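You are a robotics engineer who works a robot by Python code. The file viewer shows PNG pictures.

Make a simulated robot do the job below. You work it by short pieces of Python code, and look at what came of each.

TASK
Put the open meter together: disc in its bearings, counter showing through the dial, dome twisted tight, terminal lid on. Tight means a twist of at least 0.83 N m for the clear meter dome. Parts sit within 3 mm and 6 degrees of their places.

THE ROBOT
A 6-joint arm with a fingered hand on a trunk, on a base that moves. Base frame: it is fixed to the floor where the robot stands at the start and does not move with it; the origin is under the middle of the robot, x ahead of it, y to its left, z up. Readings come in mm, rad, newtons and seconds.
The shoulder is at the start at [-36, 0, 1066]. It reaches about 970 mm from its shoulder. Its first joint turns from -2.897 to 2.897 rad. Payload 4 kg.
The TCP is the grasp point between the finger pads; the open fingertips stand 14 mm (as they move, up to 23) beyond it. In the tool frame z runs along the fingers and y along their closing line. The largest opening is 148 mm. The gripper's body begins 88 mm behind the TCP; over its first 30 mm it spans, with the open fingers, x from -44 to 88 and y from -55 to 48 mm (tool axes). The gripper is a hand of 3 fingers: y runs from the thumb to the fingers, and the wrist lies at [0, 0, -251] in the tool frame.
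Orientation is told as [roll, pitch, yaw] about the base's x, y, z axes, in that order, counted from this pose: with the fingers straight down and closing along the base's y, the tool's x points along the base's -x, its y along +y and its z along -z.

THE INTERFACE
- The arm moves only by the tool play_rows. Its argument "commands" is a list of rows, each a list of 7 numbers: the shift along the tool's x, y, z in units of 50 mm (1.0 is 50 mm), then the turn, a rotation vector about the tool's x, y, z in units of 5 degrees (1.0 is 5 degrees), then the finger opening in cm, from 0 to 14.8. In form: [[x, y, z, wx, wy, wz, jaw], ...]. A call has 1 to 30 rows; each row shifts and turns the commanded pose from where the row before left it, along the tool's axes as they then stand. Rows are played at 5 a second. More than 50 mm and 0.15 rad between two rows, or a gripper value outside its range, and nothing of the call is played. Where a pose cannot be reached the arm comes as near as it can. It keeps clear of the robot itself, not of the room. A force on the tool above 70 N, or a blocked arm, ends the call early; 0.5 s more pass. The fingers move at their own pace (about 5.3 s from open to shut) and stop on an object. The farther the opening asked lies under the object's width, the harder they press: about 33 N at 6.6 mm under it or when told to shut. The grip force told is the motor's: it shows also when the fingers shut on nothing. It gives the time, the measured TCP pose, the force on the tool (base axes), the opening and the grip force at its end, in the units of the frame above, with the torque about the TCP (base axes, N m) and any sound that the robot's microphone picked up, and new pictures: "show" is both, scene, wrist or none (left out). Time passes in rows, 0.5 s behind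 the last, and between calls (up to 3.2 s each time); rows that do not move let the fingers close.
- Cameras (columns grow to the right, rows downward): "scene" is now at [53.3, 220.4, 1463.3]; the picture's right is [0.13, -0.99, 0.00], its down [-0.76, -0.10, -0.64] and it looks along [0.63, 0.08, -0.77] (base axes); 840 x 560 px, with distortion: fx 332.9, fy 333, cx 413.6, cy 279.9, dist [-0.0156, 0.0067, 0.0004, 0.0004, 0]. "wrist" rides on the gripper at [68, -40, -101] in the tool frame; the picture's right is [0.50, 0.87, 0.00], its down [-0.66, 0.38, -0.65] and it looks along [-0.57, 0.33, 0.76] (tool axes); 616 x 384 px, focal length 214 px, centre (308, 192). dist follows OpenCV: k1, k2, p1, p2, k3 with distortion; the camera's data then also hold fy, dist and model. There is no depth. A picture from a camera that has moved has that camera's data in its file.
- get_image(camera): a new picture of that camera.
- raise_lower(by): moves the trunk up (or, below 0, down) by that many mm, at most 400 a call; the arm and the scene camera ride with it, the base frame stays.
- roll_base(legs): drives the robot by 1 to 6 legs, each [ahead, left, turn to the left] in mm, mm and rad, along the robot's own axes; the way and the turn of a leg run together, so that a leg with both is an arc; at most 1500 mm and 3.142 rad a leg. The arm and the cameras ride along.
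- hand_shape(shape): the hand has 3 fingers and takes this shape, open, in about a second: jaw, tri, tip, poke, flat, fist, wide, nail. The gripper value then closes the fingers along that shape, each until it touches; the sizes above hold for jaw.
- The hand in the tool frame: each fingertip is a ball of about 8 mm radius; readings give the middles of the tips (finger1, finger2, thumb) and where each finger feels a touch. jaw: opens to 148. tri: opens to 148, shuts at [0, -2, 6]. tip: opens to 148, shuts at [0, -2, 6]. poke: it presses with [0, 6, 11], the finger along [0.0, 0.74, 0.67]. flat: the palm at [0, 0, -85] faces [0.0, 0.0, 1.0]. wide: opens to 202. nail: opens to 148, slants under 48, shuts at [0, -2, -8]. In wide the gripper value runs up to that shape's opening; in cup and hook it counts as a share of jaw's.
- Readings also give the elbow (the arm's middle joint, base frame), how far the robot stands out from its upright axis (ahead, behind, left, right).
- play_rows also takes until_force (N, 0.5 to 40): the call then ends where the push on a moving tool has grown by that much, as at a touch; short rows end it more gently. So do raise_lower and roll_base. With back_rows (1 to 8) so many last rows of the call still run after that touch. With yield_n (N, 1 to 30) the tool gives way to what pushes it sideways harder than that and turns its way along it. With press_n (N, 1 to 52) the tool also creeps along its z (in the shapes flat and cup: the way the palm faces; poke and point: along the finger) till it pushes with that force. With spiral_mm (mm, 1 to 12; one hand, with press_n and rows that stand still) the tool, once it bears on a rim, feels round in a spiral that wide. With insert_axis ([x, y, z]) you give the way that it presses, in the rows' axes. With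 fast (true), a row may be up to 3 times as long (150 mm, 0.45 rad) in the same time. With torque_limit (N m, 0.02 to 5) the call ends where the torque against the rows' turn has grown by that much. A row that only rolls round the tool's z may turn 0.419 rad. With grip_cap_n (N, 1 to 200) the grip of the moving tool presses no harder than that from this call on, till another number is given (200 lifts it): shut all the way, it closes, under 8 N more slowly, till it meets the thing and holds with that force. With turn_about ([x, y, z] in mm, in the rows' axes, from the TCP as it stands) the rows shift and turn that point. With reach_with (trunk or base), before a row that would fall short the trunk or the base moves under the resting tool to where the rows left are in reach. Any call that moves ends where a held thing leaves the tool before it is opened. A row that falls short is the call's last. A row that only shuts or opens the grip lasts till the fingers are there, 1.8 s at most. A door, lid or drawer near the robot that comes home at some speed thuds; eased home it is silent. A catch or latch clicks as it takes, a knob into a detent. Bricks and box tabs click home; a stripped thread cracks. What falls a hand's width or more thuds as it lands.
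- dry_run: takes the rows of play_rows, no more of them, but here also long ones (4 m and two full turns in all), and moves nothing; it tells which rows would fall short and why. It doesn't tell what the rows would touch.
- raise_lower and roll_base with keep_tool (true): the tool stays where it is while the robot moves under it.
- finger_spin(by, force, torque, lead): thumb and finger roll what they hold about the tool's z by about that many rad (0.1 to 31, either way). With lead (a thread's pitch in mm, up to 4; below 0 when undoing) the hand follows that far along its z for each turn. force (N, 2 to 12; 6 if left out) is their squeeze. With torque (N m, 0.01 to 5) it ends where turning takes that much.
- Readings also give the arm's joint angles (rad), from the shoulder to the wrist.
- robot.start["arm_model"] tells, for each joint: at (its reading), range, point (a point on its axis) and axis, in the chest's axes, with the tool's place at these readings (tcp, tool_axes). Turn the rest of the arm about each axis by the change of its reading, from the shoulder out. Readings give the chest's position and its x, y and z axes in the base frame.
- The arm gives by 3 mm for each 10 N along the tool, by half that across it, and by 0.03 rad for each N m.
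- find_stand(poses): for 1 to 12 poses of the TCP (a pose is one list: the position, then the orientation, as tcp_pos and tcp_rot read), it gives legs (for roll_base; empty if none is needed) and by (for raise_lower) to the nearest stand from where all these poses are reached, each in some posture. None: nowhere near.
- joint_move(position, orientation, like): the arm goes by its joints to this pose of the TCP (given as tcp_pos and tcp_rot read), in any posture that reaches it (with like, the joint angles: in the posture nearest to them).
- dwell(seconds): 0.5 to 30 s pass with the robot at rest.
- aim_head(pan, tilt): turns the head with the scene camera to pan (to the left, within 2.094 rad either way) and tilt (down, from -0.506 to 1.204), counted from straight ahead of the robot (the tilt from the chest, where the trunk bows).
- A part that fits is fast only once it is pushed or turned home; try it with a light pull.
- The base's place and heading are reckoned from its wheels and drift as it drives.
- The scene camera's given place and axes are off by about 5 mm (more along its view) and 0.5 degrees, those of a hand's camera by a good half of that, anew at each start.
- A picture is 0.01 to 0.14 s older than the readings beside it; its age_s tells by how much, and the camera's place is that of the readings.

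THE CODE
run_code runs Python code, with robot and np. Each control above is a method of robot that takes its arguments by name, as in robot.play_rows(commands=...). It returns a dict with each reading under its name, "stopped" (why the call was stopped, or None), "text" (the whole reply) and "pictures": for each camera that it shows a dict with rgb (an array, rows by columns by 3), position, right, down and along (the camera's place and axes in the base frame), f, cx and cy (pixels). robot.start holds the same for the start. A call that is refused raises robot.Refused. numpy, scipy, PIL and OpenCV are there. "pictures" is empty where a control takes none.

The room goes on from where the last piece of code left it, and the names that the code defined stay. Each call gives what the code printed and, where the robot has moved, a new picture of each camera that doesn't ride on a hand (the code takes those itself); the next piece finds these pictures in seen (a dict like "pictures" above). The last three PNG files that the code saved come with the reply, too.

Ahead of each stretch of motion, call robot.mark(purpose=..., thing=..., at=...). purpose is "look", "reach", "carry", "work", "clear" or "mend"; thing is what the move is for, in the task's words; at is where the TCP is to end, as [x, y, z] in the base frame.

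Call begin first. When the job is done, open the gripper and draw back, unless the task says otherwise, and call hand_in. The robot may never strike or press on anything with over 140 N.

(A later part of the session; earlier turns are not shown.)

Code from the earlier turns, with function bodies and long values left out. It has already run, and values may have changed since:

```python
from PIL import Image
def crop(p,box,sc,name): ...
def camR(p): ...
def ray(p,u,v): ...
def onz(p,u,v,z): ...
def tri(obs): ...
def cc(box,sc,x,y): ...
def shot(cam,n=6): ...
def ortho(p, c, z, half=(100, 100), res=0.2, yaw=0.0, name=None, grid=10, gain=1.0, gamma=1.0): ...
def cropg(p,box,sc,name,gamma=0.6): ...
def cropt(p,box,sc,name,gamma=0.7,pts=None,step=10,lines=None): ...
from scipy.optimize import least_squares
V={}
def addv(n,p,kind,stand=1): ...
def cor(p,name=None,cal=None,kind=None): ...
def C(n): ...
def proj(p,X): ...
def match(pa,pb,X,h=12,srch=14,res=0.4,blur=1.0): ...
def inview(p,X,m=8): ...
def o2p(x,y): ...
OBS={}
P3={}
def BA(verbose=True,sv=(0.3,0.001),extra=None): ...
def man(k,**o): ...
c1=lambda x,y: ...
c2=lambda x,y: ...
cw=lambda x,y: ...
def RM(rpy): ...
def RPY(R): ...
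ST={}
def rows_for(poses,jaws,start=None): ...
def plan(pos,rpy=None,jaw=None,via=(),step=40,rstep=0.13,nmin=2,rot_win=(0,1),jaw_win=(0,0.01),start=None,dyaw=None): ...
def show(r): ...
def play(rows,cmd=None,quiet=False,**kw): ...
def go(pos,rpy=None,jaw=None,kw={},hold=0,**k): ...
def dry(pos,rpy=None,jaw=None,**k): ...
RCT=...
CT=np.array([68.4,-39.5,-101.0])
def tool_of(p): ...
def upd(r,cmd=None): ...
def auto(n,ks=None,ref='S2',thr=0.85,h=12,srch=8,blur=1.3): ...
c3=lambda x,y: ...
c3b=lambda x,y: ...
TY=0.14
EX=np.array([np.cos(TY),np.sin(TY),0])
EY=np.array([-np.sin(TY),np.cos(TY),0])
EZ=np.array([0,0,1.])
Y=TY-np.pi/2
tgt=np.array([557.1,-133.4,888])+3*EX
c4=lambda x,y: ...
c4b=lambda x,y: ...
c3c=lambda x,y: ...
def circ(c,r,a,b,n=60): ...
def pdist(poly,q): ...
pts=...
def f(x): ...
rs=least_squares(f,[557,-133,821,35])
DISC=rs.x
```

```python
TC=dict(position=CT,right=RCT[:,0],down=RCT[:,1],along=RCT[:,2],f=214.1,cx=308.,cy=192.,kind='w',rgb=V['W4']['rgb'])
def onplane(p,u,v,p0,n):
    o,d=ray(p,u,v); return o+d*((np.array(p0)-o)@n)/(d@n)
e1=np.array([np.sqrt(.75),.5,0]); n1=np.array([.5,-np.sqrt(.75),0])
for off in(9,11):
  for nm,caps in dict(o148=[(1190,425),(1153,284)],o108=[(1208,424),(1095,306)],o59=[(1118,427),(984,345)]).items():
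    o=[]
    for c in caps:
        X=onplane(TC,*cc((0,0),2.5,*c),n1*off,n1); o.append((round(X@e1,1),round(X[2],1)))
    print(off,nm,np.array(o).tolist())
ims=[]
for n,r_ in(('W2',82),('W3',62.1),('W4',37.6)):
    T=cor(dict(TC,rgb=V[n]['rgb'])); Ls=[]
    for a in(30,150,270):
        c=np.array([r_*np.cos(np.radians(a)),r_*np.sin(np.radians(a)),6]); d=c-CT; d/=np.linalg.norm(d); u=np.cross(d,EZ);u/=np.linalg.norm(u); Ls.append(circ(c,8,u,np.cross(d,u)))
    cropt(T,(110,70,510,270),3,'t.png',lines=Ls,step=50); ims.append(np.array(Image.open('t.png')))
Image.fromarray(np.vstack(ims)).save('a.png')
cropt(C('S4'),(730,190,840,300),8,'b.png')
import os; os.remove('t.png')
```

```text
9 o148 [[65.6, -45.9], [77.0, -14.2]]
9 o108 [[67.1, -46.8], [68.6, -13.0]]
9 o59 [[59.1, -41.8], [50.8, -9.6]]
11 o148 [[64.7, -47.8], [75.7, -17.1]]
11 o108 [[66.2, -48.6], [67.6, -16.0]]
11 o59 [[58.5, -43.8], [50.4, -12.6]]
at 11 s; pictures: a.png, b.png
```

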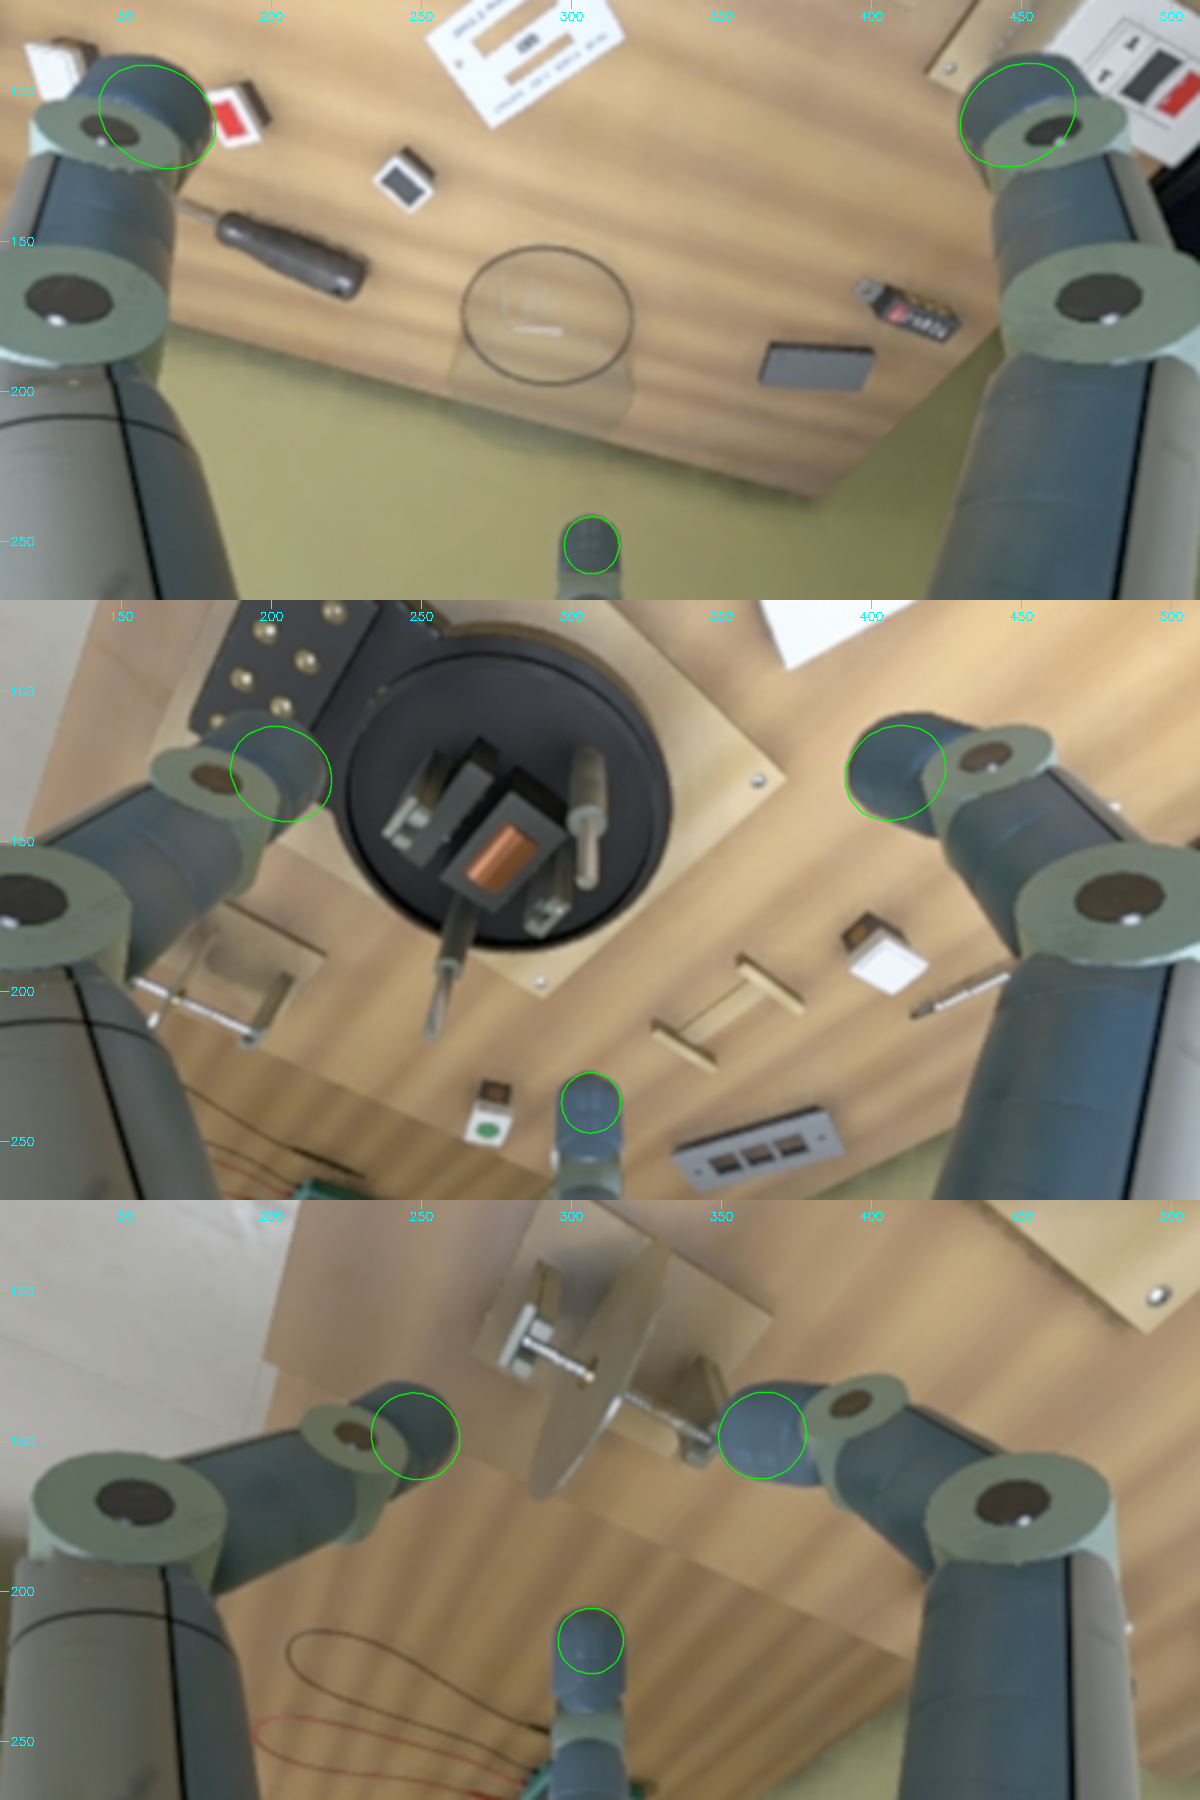

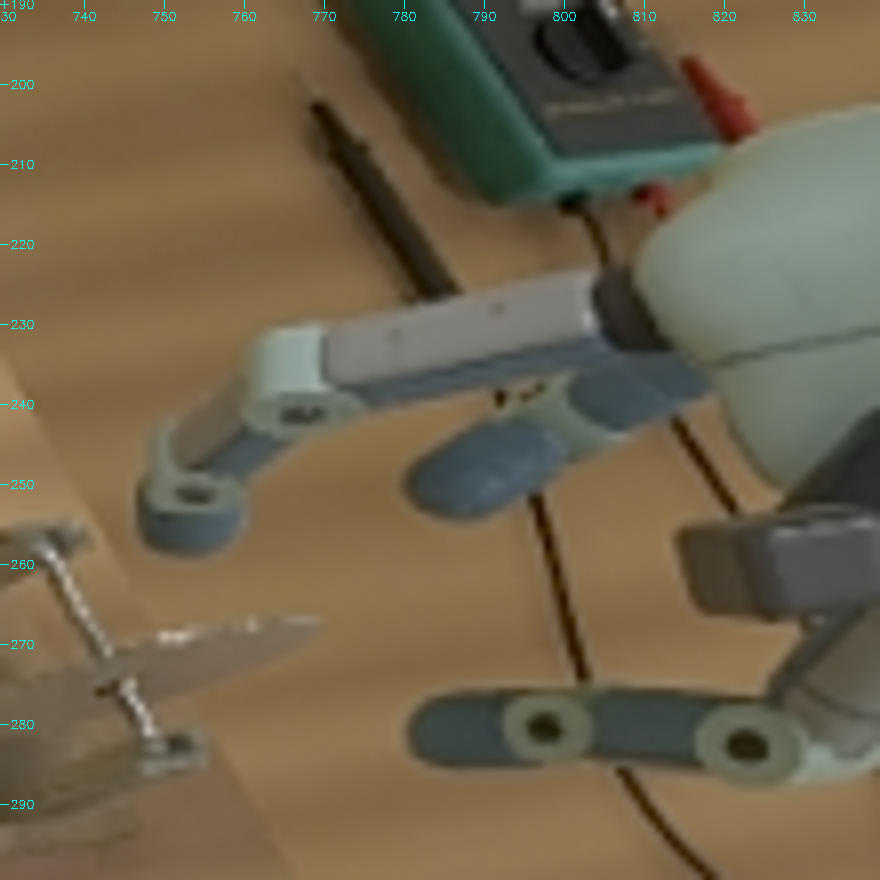

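```python
G=DISC[:3]+3*EX+33*EZ
robot.mark(purpose='reach',thing='disc',at=G.round().tolist())
go(G,[0,0,Y],3.2,step=10)
addv('W5',shot('wrist',8),'w')
cropt(C('W5'),(220,50,420,230),6,'a.png',gamma=0.8,lines=[circ(DISC[:3],DISC[3],EY,EZ),[DISC[:3]-19.5*EX,DISC[:3]+40.5*EX]])
```

```text
6 rows
true [ 556.6 -129.   857.9] [ 0.0017 -0.0042 -1.434 ] err [-1.   0.7  1.2] [-0.0039 -0.0022 -0.0032]
time_s: 12.4 | tcp_pos: [556.9, -128.5, 856.7] | tcp_rot: [0.002, -0.004, -1.434] | ft_force: [-0.4, -0.7, -0.2] | torque: [-0.01, 0.03, -0.01] | finger_gap: 32.5 | finger_force: 0.1 | fingertips: [[19.8, 12.0, 6.2], [-19.6, 12.3, 6.5], [-0.1, -24.2, 5.8]] | joint angles: [0.953, 0.649, 0.0, 1.566, 0.19, 0.831, -1.213] | joints allow a turn about the tool's z of: [4.189, -1.745] | trunk travel left (down, up): [-218.0, 98.0] | chest position: [193.9, 325.9, 1072.4] | stopped: None
at 12 s; pictures: scene, a.png
```

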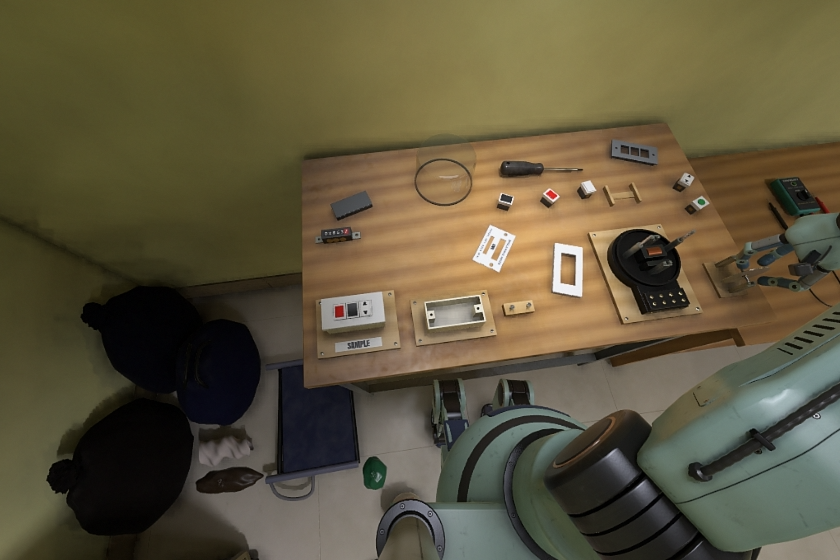

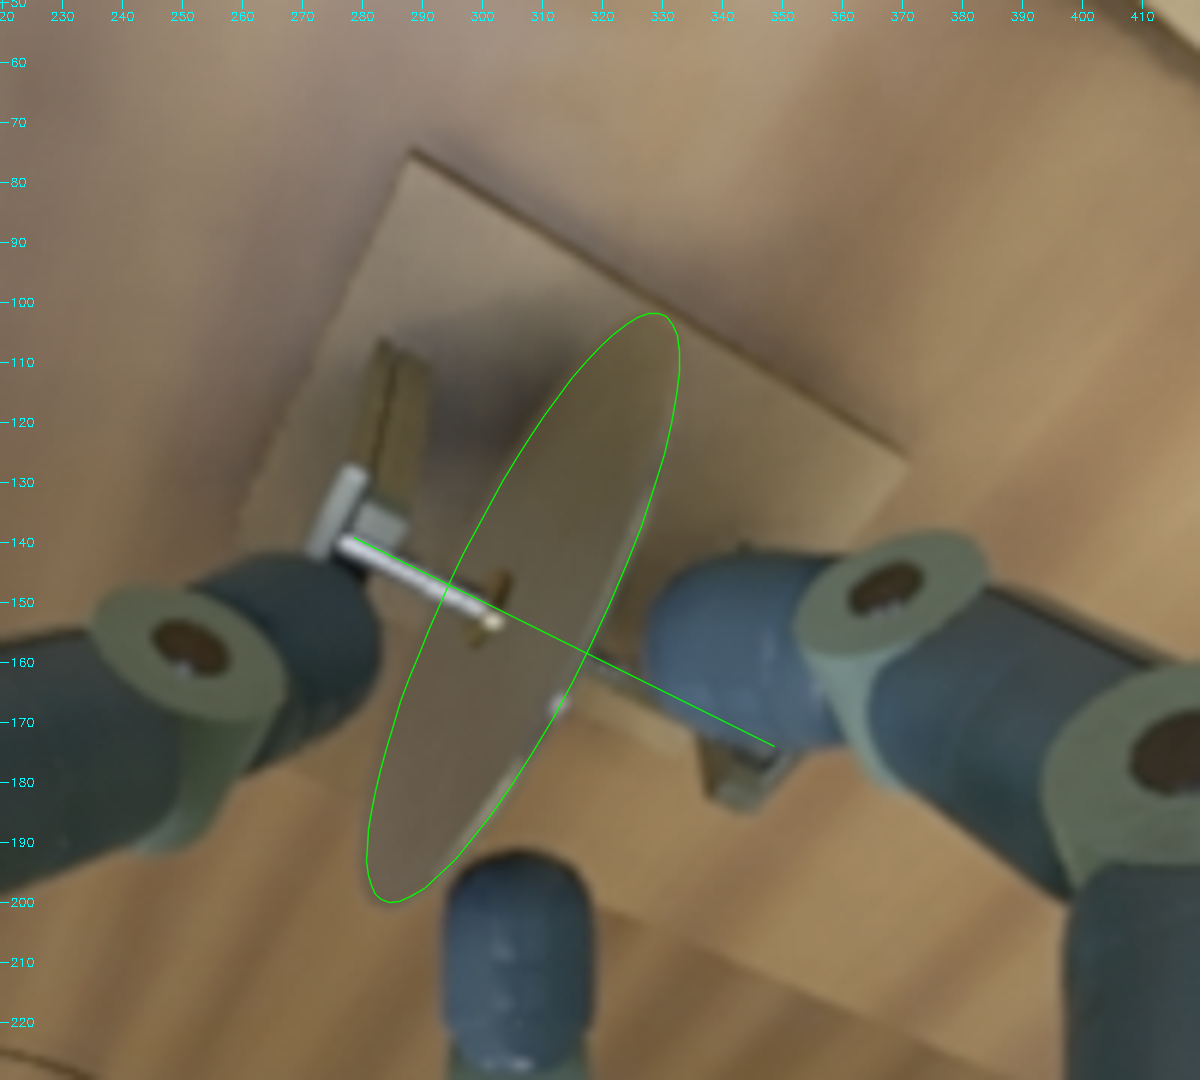

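```python
rows,cmd=plan(G,[0,0,Y],0.0,nmin=1)
r=play(rows+[[0,0,0,0,0,0,0]]*5,cmd,grip_cap_n=12)
addv('W6',shot('wrist',8),'w')
cropt(C('W6'),(220,50,420,230),6,'a.png',gamma=0.8,lines=[circ(DISC[:3],DISC[3],EY,EZ),[DISC[:3]-19.5*EX,DISC[:3]+40.5*EX]])
```

```text
true [ 557.6 -129.8  856.5] [-0.0062  0.0034 -1.4344] err [-0.  -0.2 -0.1] [ 0.0025  0.0066 -0.0036]
time_s: 14.1 | tcp_pos: [557.7, -128.3, 855.8] | tcp_rot: [-0.006, 0.004, -1.434] | ft_force: [-0.2, 0.8, 0.1] | mean force: [0.01, -0.08, 0.21] | torque: [0.01, -0.01, -0.02] | finger_gap: 3.5 | finger_force: 11.6 | fingertips: [[6.2, 3.5, 4.5], [-5.9, 2.9, 4.9], [0.2, -10.5, 5.1]] | touch: [-, -, [0.4, -3.8, 4.7]] | joint angles: [0.949, 0.661, 0.0, 1.545, 0.183, 0.85, -1.204] | joints allow a turn about the tool's z of: [4.189, -1.745] | trunk travel left (down, up): [-218.0, 98.0] | chest position: [193.9, 325.9, 1072.4] | stopped: None
at 14 s; pictures: scene, a.png
```

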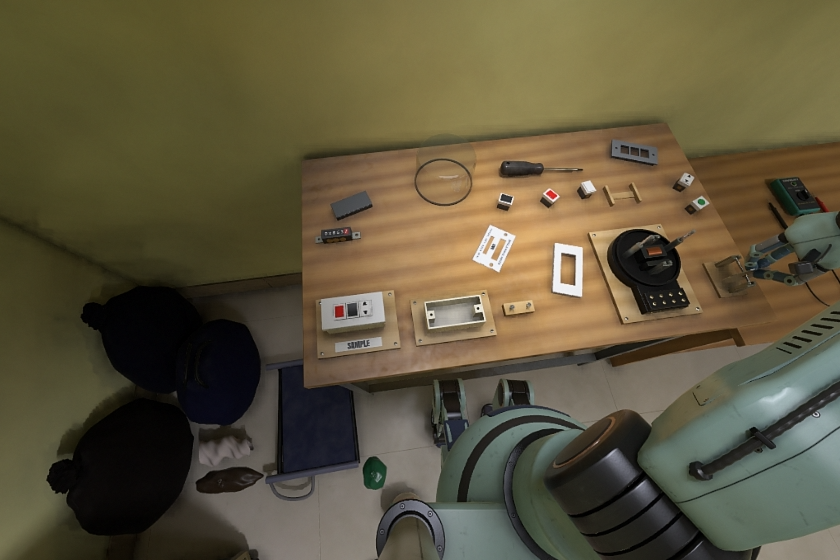

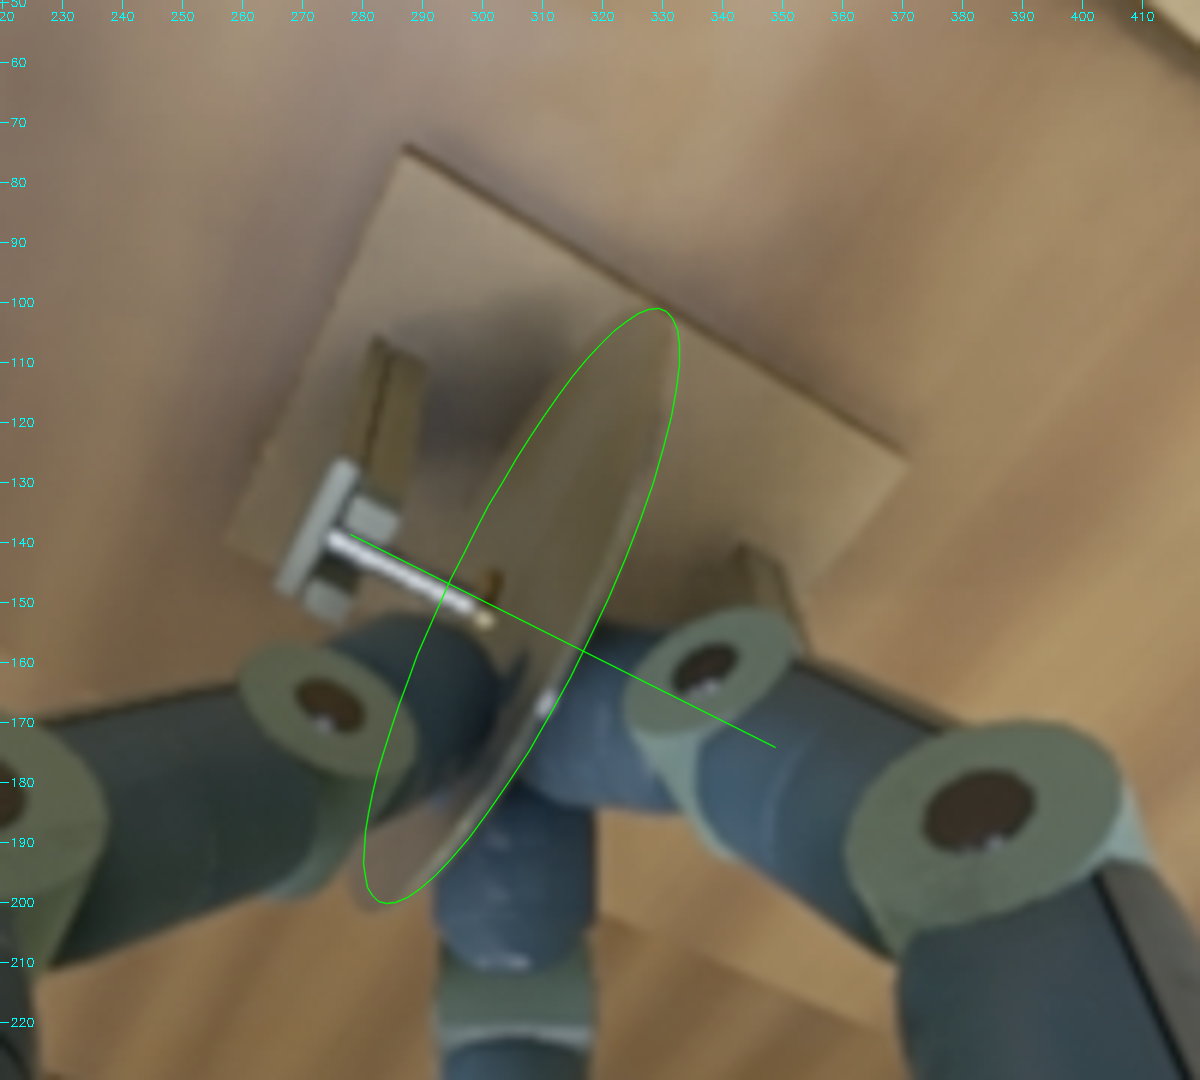

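```python
robot.mark(purpose='carry',thing='disc',at=[588,47,886])
go(G+[0,0,45],[0,0,Y],0.0,step=14)
addv('W7',shot('wrist',8),'w'); addv('S7',shot('scene',8),'s')
dd=ST['p']-G
cropt(C('W7'),(220,50,420,230),6,'a.png',gamma=0.8,lines=[circ(DISC[:3]+dd,DISC[3],EY,EZ),[DISC[:3]+dd-19.5*EX,DISC[:3]+dd+40.5*EX]])
cropt(C('S7'),(730,220,840,300),10,'b.png',gamma=0.8,lines=[circ(DISC[:3]+dd,DISC[3],EY,EZ),[DISC[:3]+dd-19.5*EX,DISC[:3]+dd+40.5*EX]])
```

```text
6 rows
true [ 558.5 -130.1  901. ] [ 0.004   0.002  -1.4243] err [ 0.9 -0.5 -0.6] [ 0.0025 -0.0037  0.0065]
time_s: 15.6 | tcp_pos: [558.3, -129.8, 901.1] | tcp_rot: [0.004, 0.003, -1.423] | ft_force: [0.3, 0.9, -0.2] | torque: [-0.01, -0.04, 0.02] | finger_gap: 3.4 | finger_force: 12.0 | fingertips: [[6.2, 3.5, 4.5], [-5.9, 2.9, 4.9], [0.2, -10.5, 5.1]] | touch: [-, -, [0.6, -4.5, 5.0]] | joint angles: [0.965, 0.59, 0.0, 1.529, 0.182, 0.932, -1.215] | joints allow a turn about the tool's z of: [4.189, -1.745] | trunk travel left (down, up): [-218.0, 98.0] | chest position: [193.9, 326.0, 1072.4] | stopped: None
at 16 s; pictures: scene, a.png, b.png
```

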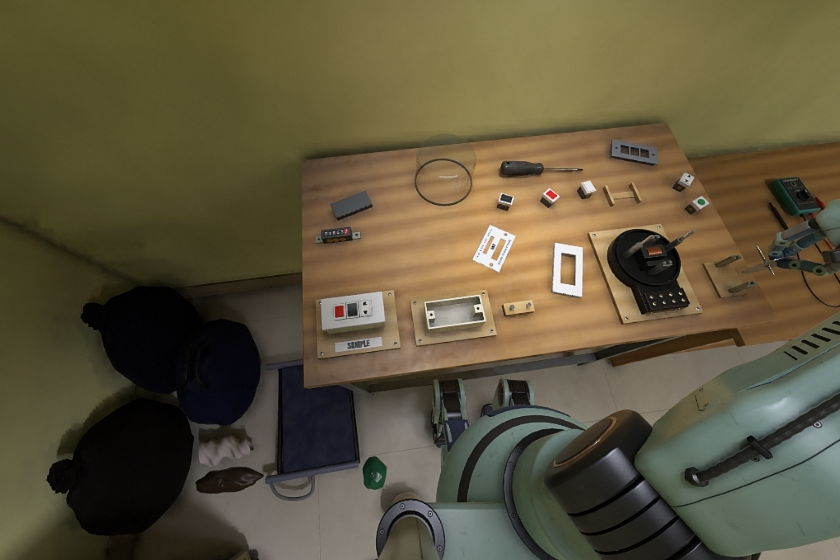

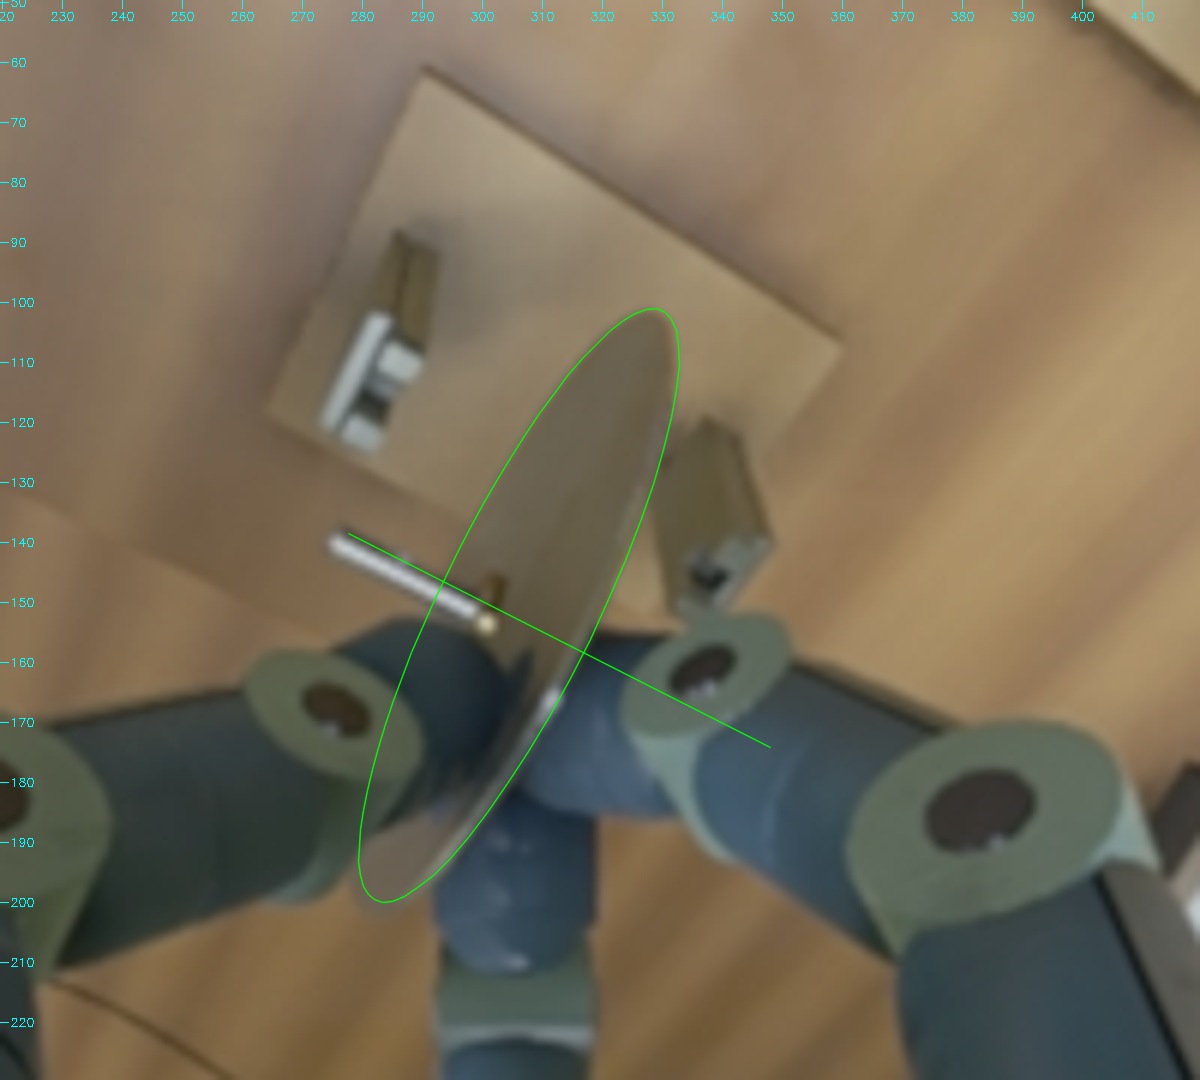

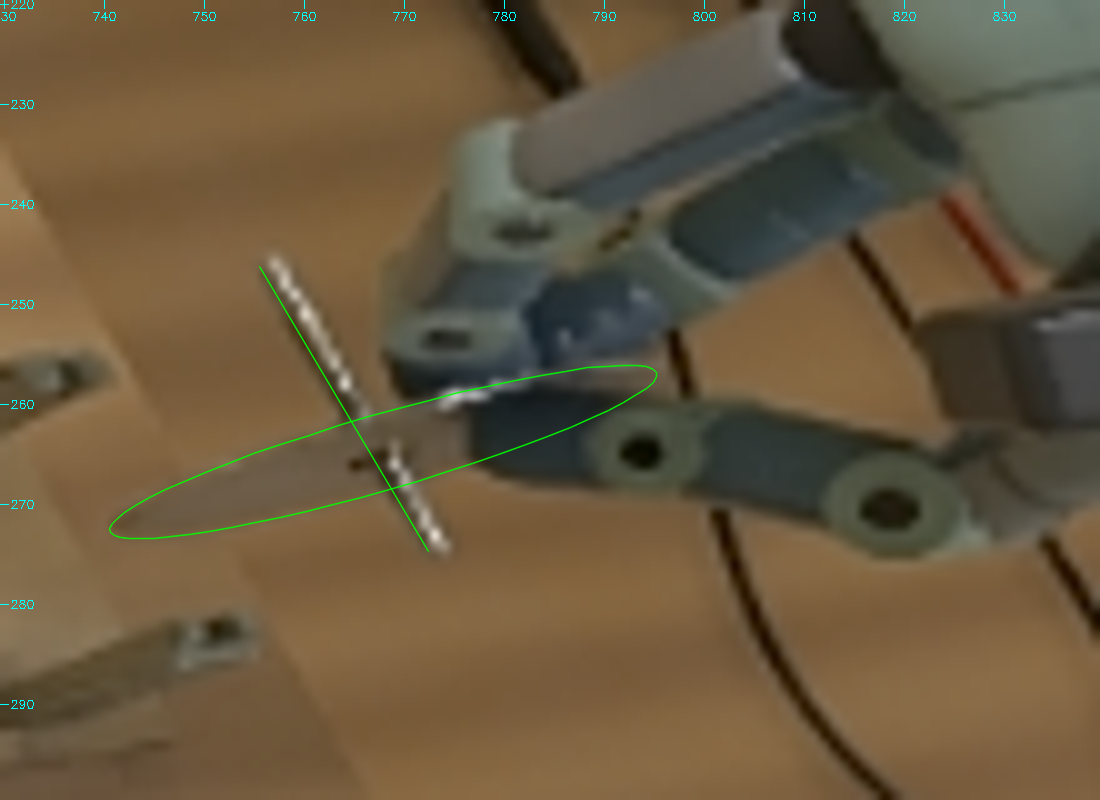

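```python
T=np.array([587.5,46.7,885.5])
go(T+[0,0,32],[0,0,Y],0.0,via=[[566,-80,948],[582,10,955],[587,44,938]],step=28)
addv('W8',shot('wrist',8),'w'); addv('S8',shot('scene',8),'s')
cropt(C('W8'),(200,30,420,230),6,'a.png',gamma=0.6,pts=[P3[k] for k in('fkN','fkF','coreA','coreB','lowA','lowB','shL','pinL','pinR')])
cropt(C('S8'),(610,200,730,300),10,'b.png',gamma=0.7)
cropt(C('W8'),(0,0,616,384),2.5,'c.png',gamma=0.7,step=50)
```

```text
11 rows
true [588.4  47.  918.1] [ 0.0045 -0.001  -1.4329] err [0.9 0.3 0.6] [-0.0004 -0.0046 -0.0021]
time_s: 18.3 | tcp_pos: [588.4, 48.0, 918.8] | tcp_rot: [0.003, 0.0, -1.433] | ft_force: [0.3, -0.6, 0.1] | torque: [0.0, -0.01, 0.01] | finger_gap: 3.4 | finger_force: 12.2 | fingertips: [[6.2, 3.5, 4.5], [-5.9, 2.9, 4.9], [0.2, -10.5, 5.1]] | touch: [-, -, [-0.3, -3.6, 5.2]] | joint angles: [0.682, 0.295, 0.0, 1.939, 0.157, 0.777, -0.927] | joints allow a turn about the tool's z of: [3.84, -2.094] | trunk travel left (down, up): [-218.0, 98.0] | chest position: [193.9, 326.0, 1072.4] | stopped: None
at 18 s; pictures: scene, a.png, b.png, c.png
```

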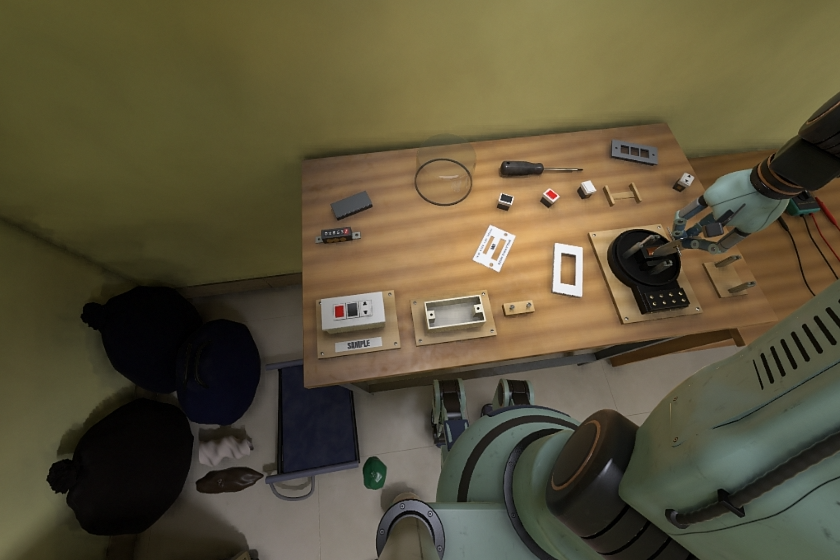

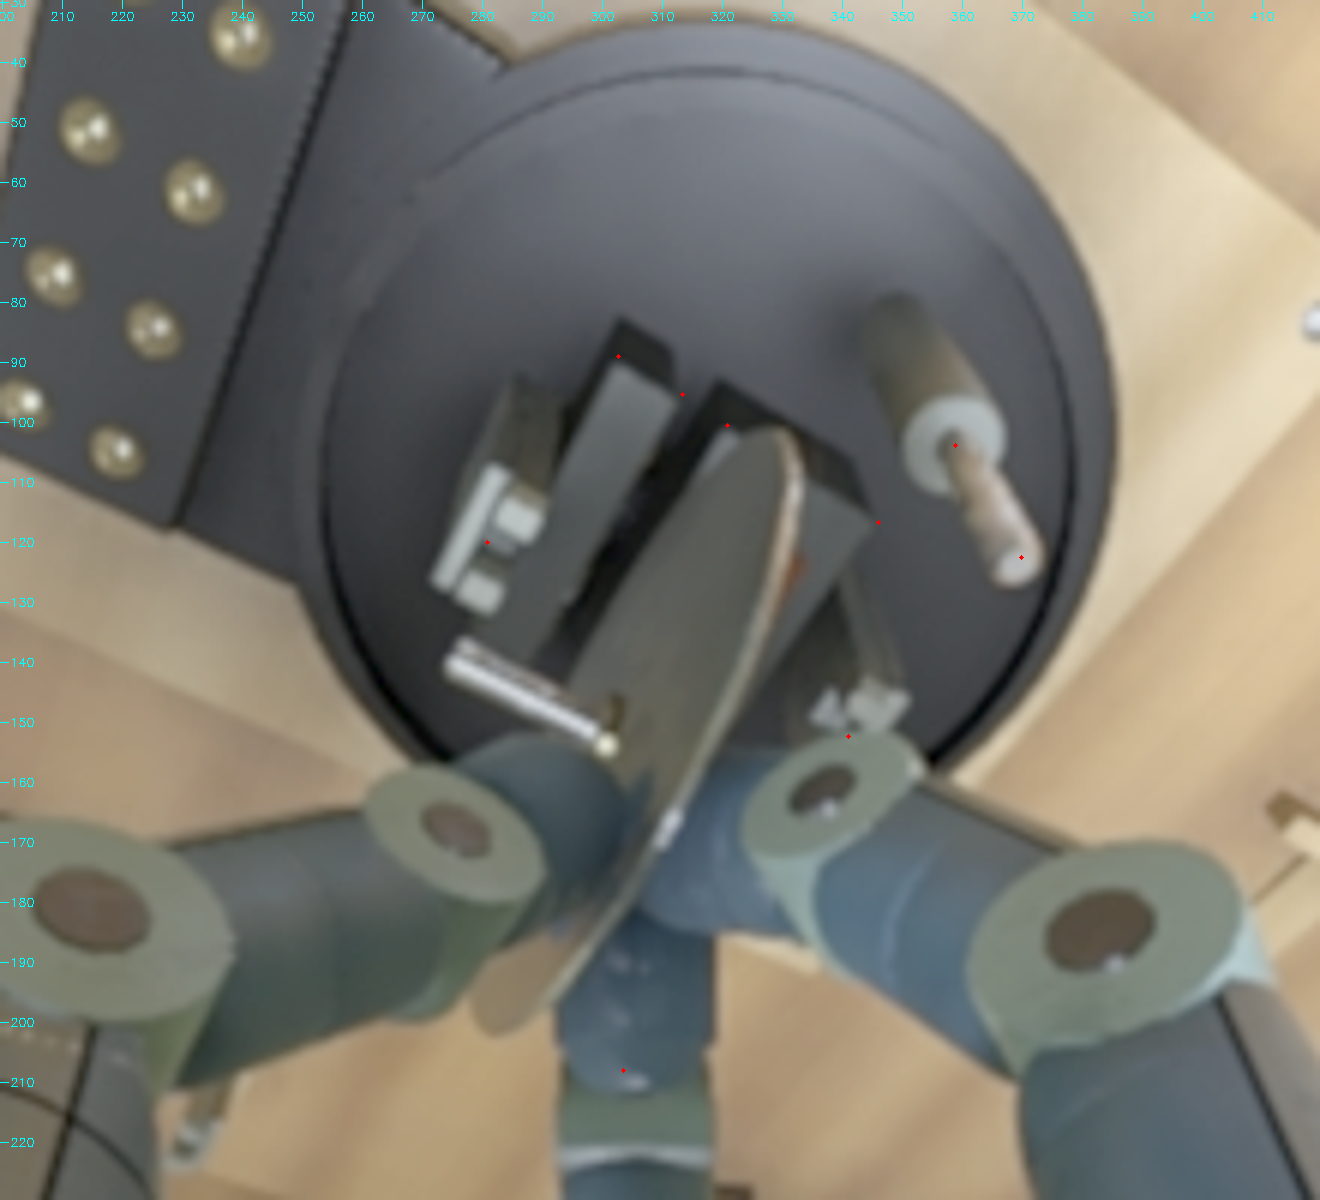

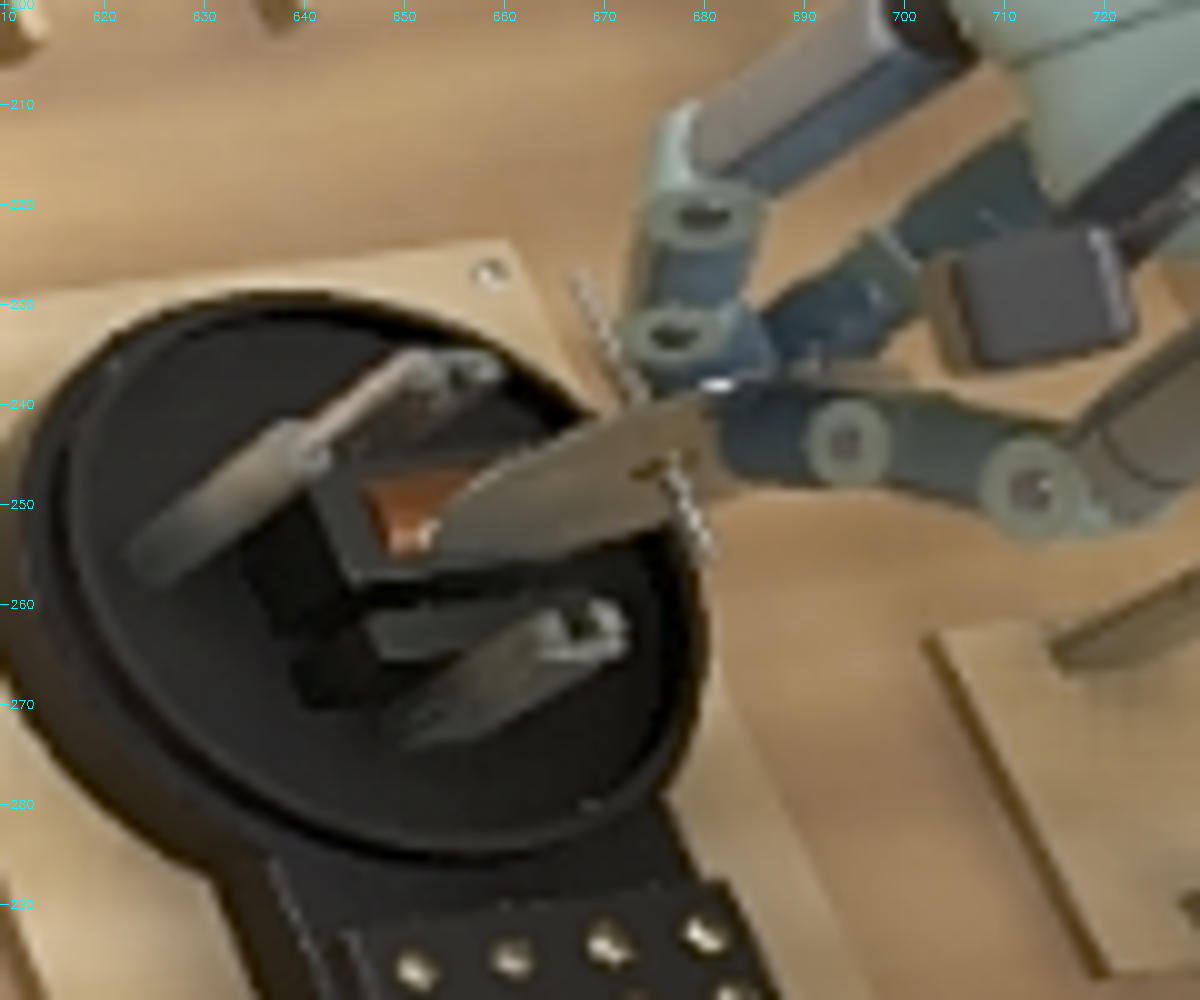

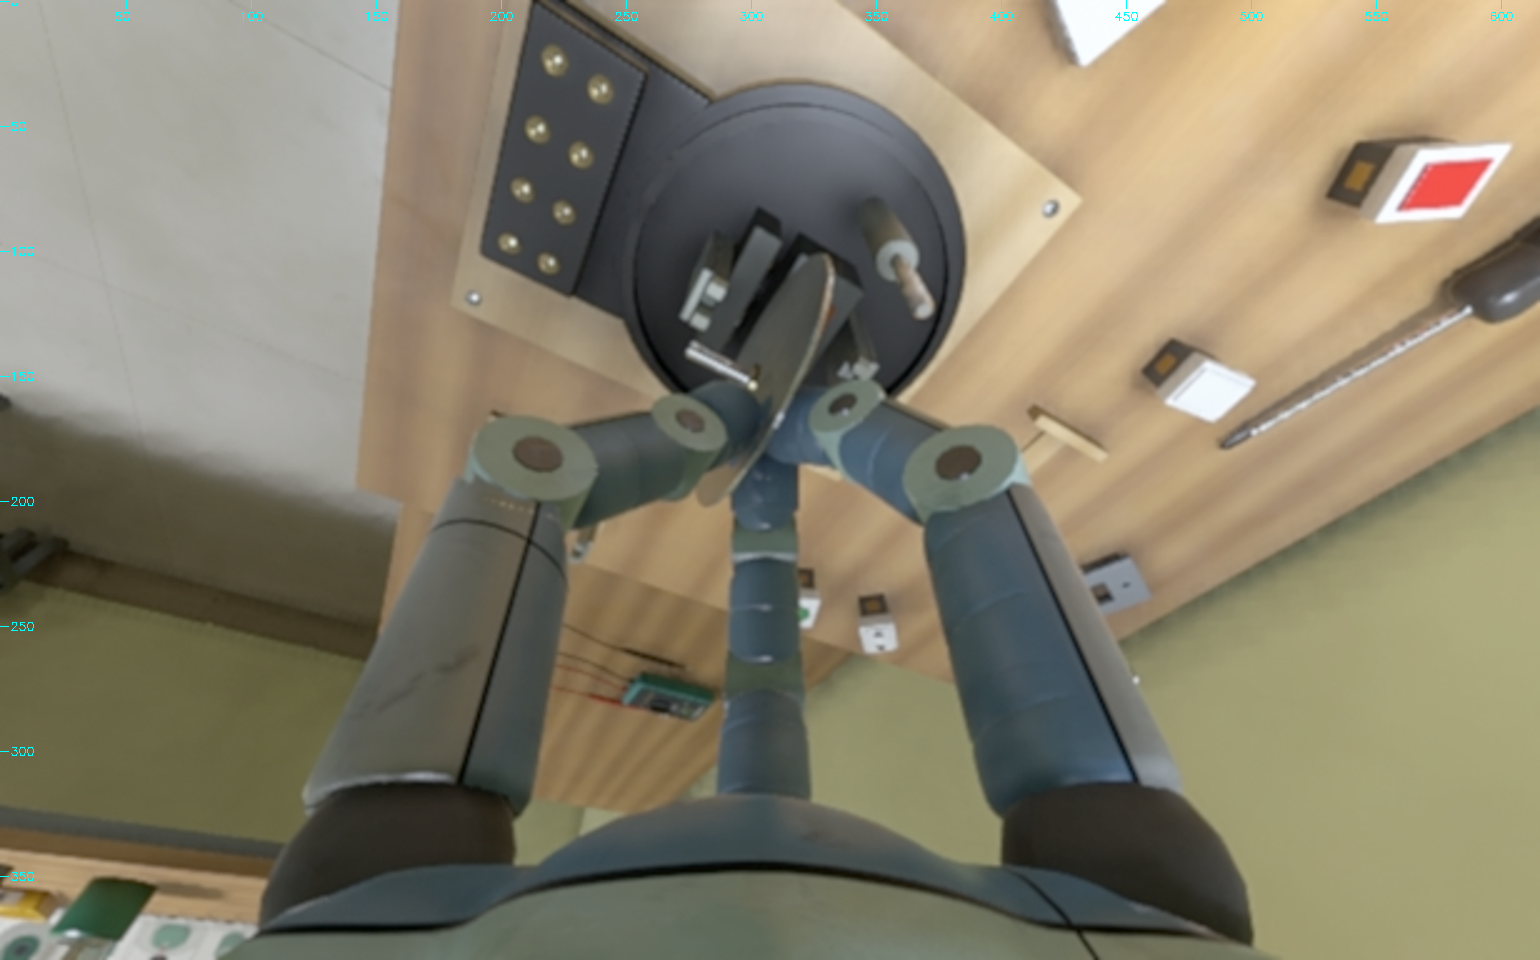

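```python
c8=lambda x,y:cc((200,30),6,x,y); c5=lambda x,y:cc((220,50),6,x,y); cf=lambda x,y:cc((0,0),2.5,x,y)
man('pinL',W8=c8(1016,562)); man('shL',W8=c8(953,444)); man('lowA',W8=c8(616,361)); man('lowB',W8=c8(679,400)); man('coreA',W8=c8(724,430)); man('coreB',W8=c8(873,524))
man('tB1',W8=c8(242,34));man('tA2',W8=c8(91,131));man('tB2',W8=c8(195,192));man('tA3',W8=c8(54,276));man('tB3',W8=c8(153,330)); man('tA1',W8=cf(554,61))
man('tB4',W8=c8(117,453),S2=c2(799,626),S1=c1(617,631)); man('tA4',W8=c8(22,403),S2=c2(825,680))
man('mFR',W8=cf(473,298)); man('mBL',W8=cf(1051,208))
man('stFL',W5=c5(411,155),W6=c5(404,152),W7=c5(424,72)); man('stBL',W5=c5(907,464),W6=c5(907,465),W7=c5(843,350))
man('sLug1',W4=c4(320,527),W5=c5(381,525),W6=c5(373,520),W7=c5(402,361)); man('sLug2',W4=c4(262,641),W7=c5(363,433))
man('mLug1',W3=c3(311,337),W8=c8(518,519)); man('mLug2',W3=c3(260,415),W8=c8(480,594))
man('sPl',W4=c4(245,540),W6=c5(316,527),W7=c5(356,371),S2=c2(1365,563),S1=c1(1172,568)); man('mPl',W3=c3(252,335),W8=c8(470,528),S2=c2(700,401),S1=c1(485,392))
BA(verbose=['hub','sLug1','sLug2','sPl','mLug1','mLug2','mPl','pinL','pinR','fkN','fkF','dM','coreA','coreD','lowB','shL','shR','mBL','mBR','mFR','tA1','tA4','tB1','tB4'],sv=(0.15,0.0005))
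for a in('Lug1','Lug2','Pl'): print(P3['m'+a]-P3['s'+a], tool_of(V['W6'])[0]+P3['m'+a]-P3['s'+a])
for a,b in(('mBL','mBR'),('pinL','pinR'),('tA1','tA4'),('tB1','tB4')):
    d=P3[a]-P3[b]; print(np.arctan2(-d[0],d[1]),np.linalg.norm(d))
d=P3['mBR']-P3['mFR'];print(np.arctan2(d[1],d[0]));d=P3['stBL']-P3['stFL'];print(np.arctan2(d[1],d[0]))
print([ (round(X@e1,1),round(X[2],1)) for X in (onplane(cor(TC),*c8(*c),n1*10,n1) for c in[(823,790),(1099,930)])])
```

```text
s [ 3.1366  1.1618  7.9789 -0.0047  0.     -0.0047  0.0033  0.0021] 
w [ 1.2373  0.6691 -1.0347  0.001   0.0011  0.0018  0.0026  0.0002] 
 sd [0.7529 1.2009 1.793  0.0016 0.0017 0.0014 0.0028 0.002 ] 
d [-1.2578  0.6355 -0.0012]
S0 17 rms 0.17 [ 0.0122 -0.0272 -0.013  -0.0002  0.     -0.0002] []
S1 44 rms 0.26 [ 0.0128 -0.0024  0.0259  0.     -0.0003  0.0001] []
W0 15 rms 0.36 [-0.025   0.0296 -0.0312  0.0002  0.0002  0.0001] []
S2 47 rms 0.35 [-0.0166  0.0265 -0.0162  0.0003  0.0002  0.0001] [('mFR', np.float64(1.1)), ('hub', np.float64(1.0))]
W2 12 rms 0.19 [ 0.0269 -0.0196  0.0009 -0.0001 -0.0002  0.0001] []
W3 26 rms 0.36 [-0.0592  0.0212 -0.0547  0.0002  0.0001 -0.0005] []
W4 10 rms 0.42 [-0.2118 -0.2314  0.052  -0.0005  0.0004 -0.0003] []
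W5 3 rms 0.14 [ 0.0407 -0.0163  0.0023 -0.     -0.0001  0.    ] []
W6 4 rms 0.55 [ 0.2599  0.1554 -0.0344  0.0003 -0.0004  0.0002] []
W7 5 rms 0.2 [-0.0472  0.0514 -0.021   0.0001  0.0001  0.    ] []
W8 19 rms 0.43 [ 0.0074  0.0129  0.0894 -0.0001 -0.      0.0003] [('mBL', np.float64(1.5))]
dM [639.3 358.2 780.8] [1.  0.7 2.7] 5
mBL [666.8 134.9 787.1] [0.9 0.7 2.5] 7
mBR [686.  -17.6 789.3] [0.9 0.7 2.1] 4
mFR [494.7 -47.4 784.6] [0.7 0.9 2.2] 4
pinR [616.1   7.3 893. ] [0.9 0.9 2.2] 4
pinL [604.2  90.6 892.3] [0.9 0.7 2.2] 5
shR [615.7   7.3 857.1] [1.1 1.3 2.5] 3
shL [603.9  90.6 858. ] [0.9 0.7 2.3] 4
hub [ 554.2 -130.4  823.5] [0.8 0.9 2.3] 3
fkN [566.   42.8 852.5] [1.2 1.2 2.5] 2
fkF [624.   51.1 853.4] [1.5 1.3 2.7] 2
coreA [586.6  69.2 833.2] [0.8 0.8 2.5] 4
coreD [593.   22.  833.1] [0.9 1.1 2.5] 3
lowB [578.8  68.9 834.6] [0.8 0.8 2.4] 4
tA1 [496.5  63.1 817.1] [0.6 0.7 2.2] 4
tB1 [510.4  65.2 816.7] [0.6 0.7 2.2] 4
tB4 [518.7   5.1 815.7] [0.7 0.9 2.3] 3
tA4 [504.4   3.1 815.4] [0.7 1.1 2.5] 2
sLug1 [ 535.7 -125.8  831.7] [0.8 1.1 2.9] 4
sLug2 [ 536.7 -135.3  836. ] [ 2.9  6.9 16.7] 2
mLug1 [567.5  48.5 853.6] [0.9 1.4 3.4] 2
mLug2 [569.   37.7 855.7] [0.9 1.7 3.7] 2
sPl [ 532.7 -133.8  823.6] [0.7 0.9 2.2] 5
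mPl [563.5  42.5 851.1] [0.7 0.9 2.3] 4
[ 31.7991926  174.30955844  21.87726814] [589.36669883  44.4681009  878.40552525]
[ 32.38464815 172.91198369  19.69711677] [589.95215437  43.07052616 876.22537388]
[ 30.77348293 176.24895962  27.43481119] [588.34098915  46.40750208 883.9630683 ]
0.12551768614675562 153.66761676310063
0.14188103824887036 84.16963278061232
0.1299626375025894 60.49857451992388
0.13793486994511003 60.69484929456184
0.154598979543738
0.13191064108428782
[(np.float64(24.0), np.float64(-10.9)), (np.float64(39.8), np.float64(-39.3))]
at 18 s; pictures: none, as the robot has not moved
```

```python
T=np.array([588.3,46.3,884.0])
go(T+[0,0,6],[0,0,Y],0.0,step=5,kw=dict(until_force=2.5))
addv('W9',shot('wrist',8),'w'); addv('S9',shot('scene',8),'s')
def side(ns,box,sc,name,gamma=0.7,**k):
    ims=[]
    for n in ns:
        cropt(C(n),box,sc,'/tmp/t.png',gamma=gamma,**k); ims.append(np.array(Image.open('/tmp/t.png')))
    Image.fromarray(np.hstack(ims)).save(name)
side(['W6','W9'],(255,110,315,170),12,'a.png')
cropt(C('S9'),(630,215,720,285),12,'b.png',gamma=0.7)
cropt(C('W9'),(200,50,420,230),6,'c.png',gamma=0.6)
```

```text
9 rows
true [586.3  46.4 890.4] [-0.0073 -0.0002 -1.4341] err [-2.   0.1  0.4] [-0.0013  0.0072 -0.0033]
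time_s: 20.6 | tcp_pos: [588.1, 46.6, 890.7] | tcp_rot: [-0.006, 0.0, -1.434] | ft_force: [0.1, 0.7, 0.1] | torque: [-0.05, 0.0, 0.0] | finger_gap: 3.4 | finger_force: 12.2 | fingertips: [[6.2, 3.5, 4.5], [-5.9, 2.9, 4.9], [0.2, -10.5, 5.1]] | touch: [-, -, [1.0, -4.4, 5.4]] | joint angles: [0.675, 0.349, 0.0, 1.953, 0.159, 0.714, -0.927] | joints allow a turn about the tool's z of: [3.84, -2.094] | trunk travel left (down, up): [-218.0, 98.0] | chest position: [193.9, 326.0, 1072.4] | stopped: None
at 21 s; pictures: scene, a.png, b.png, c.png
```

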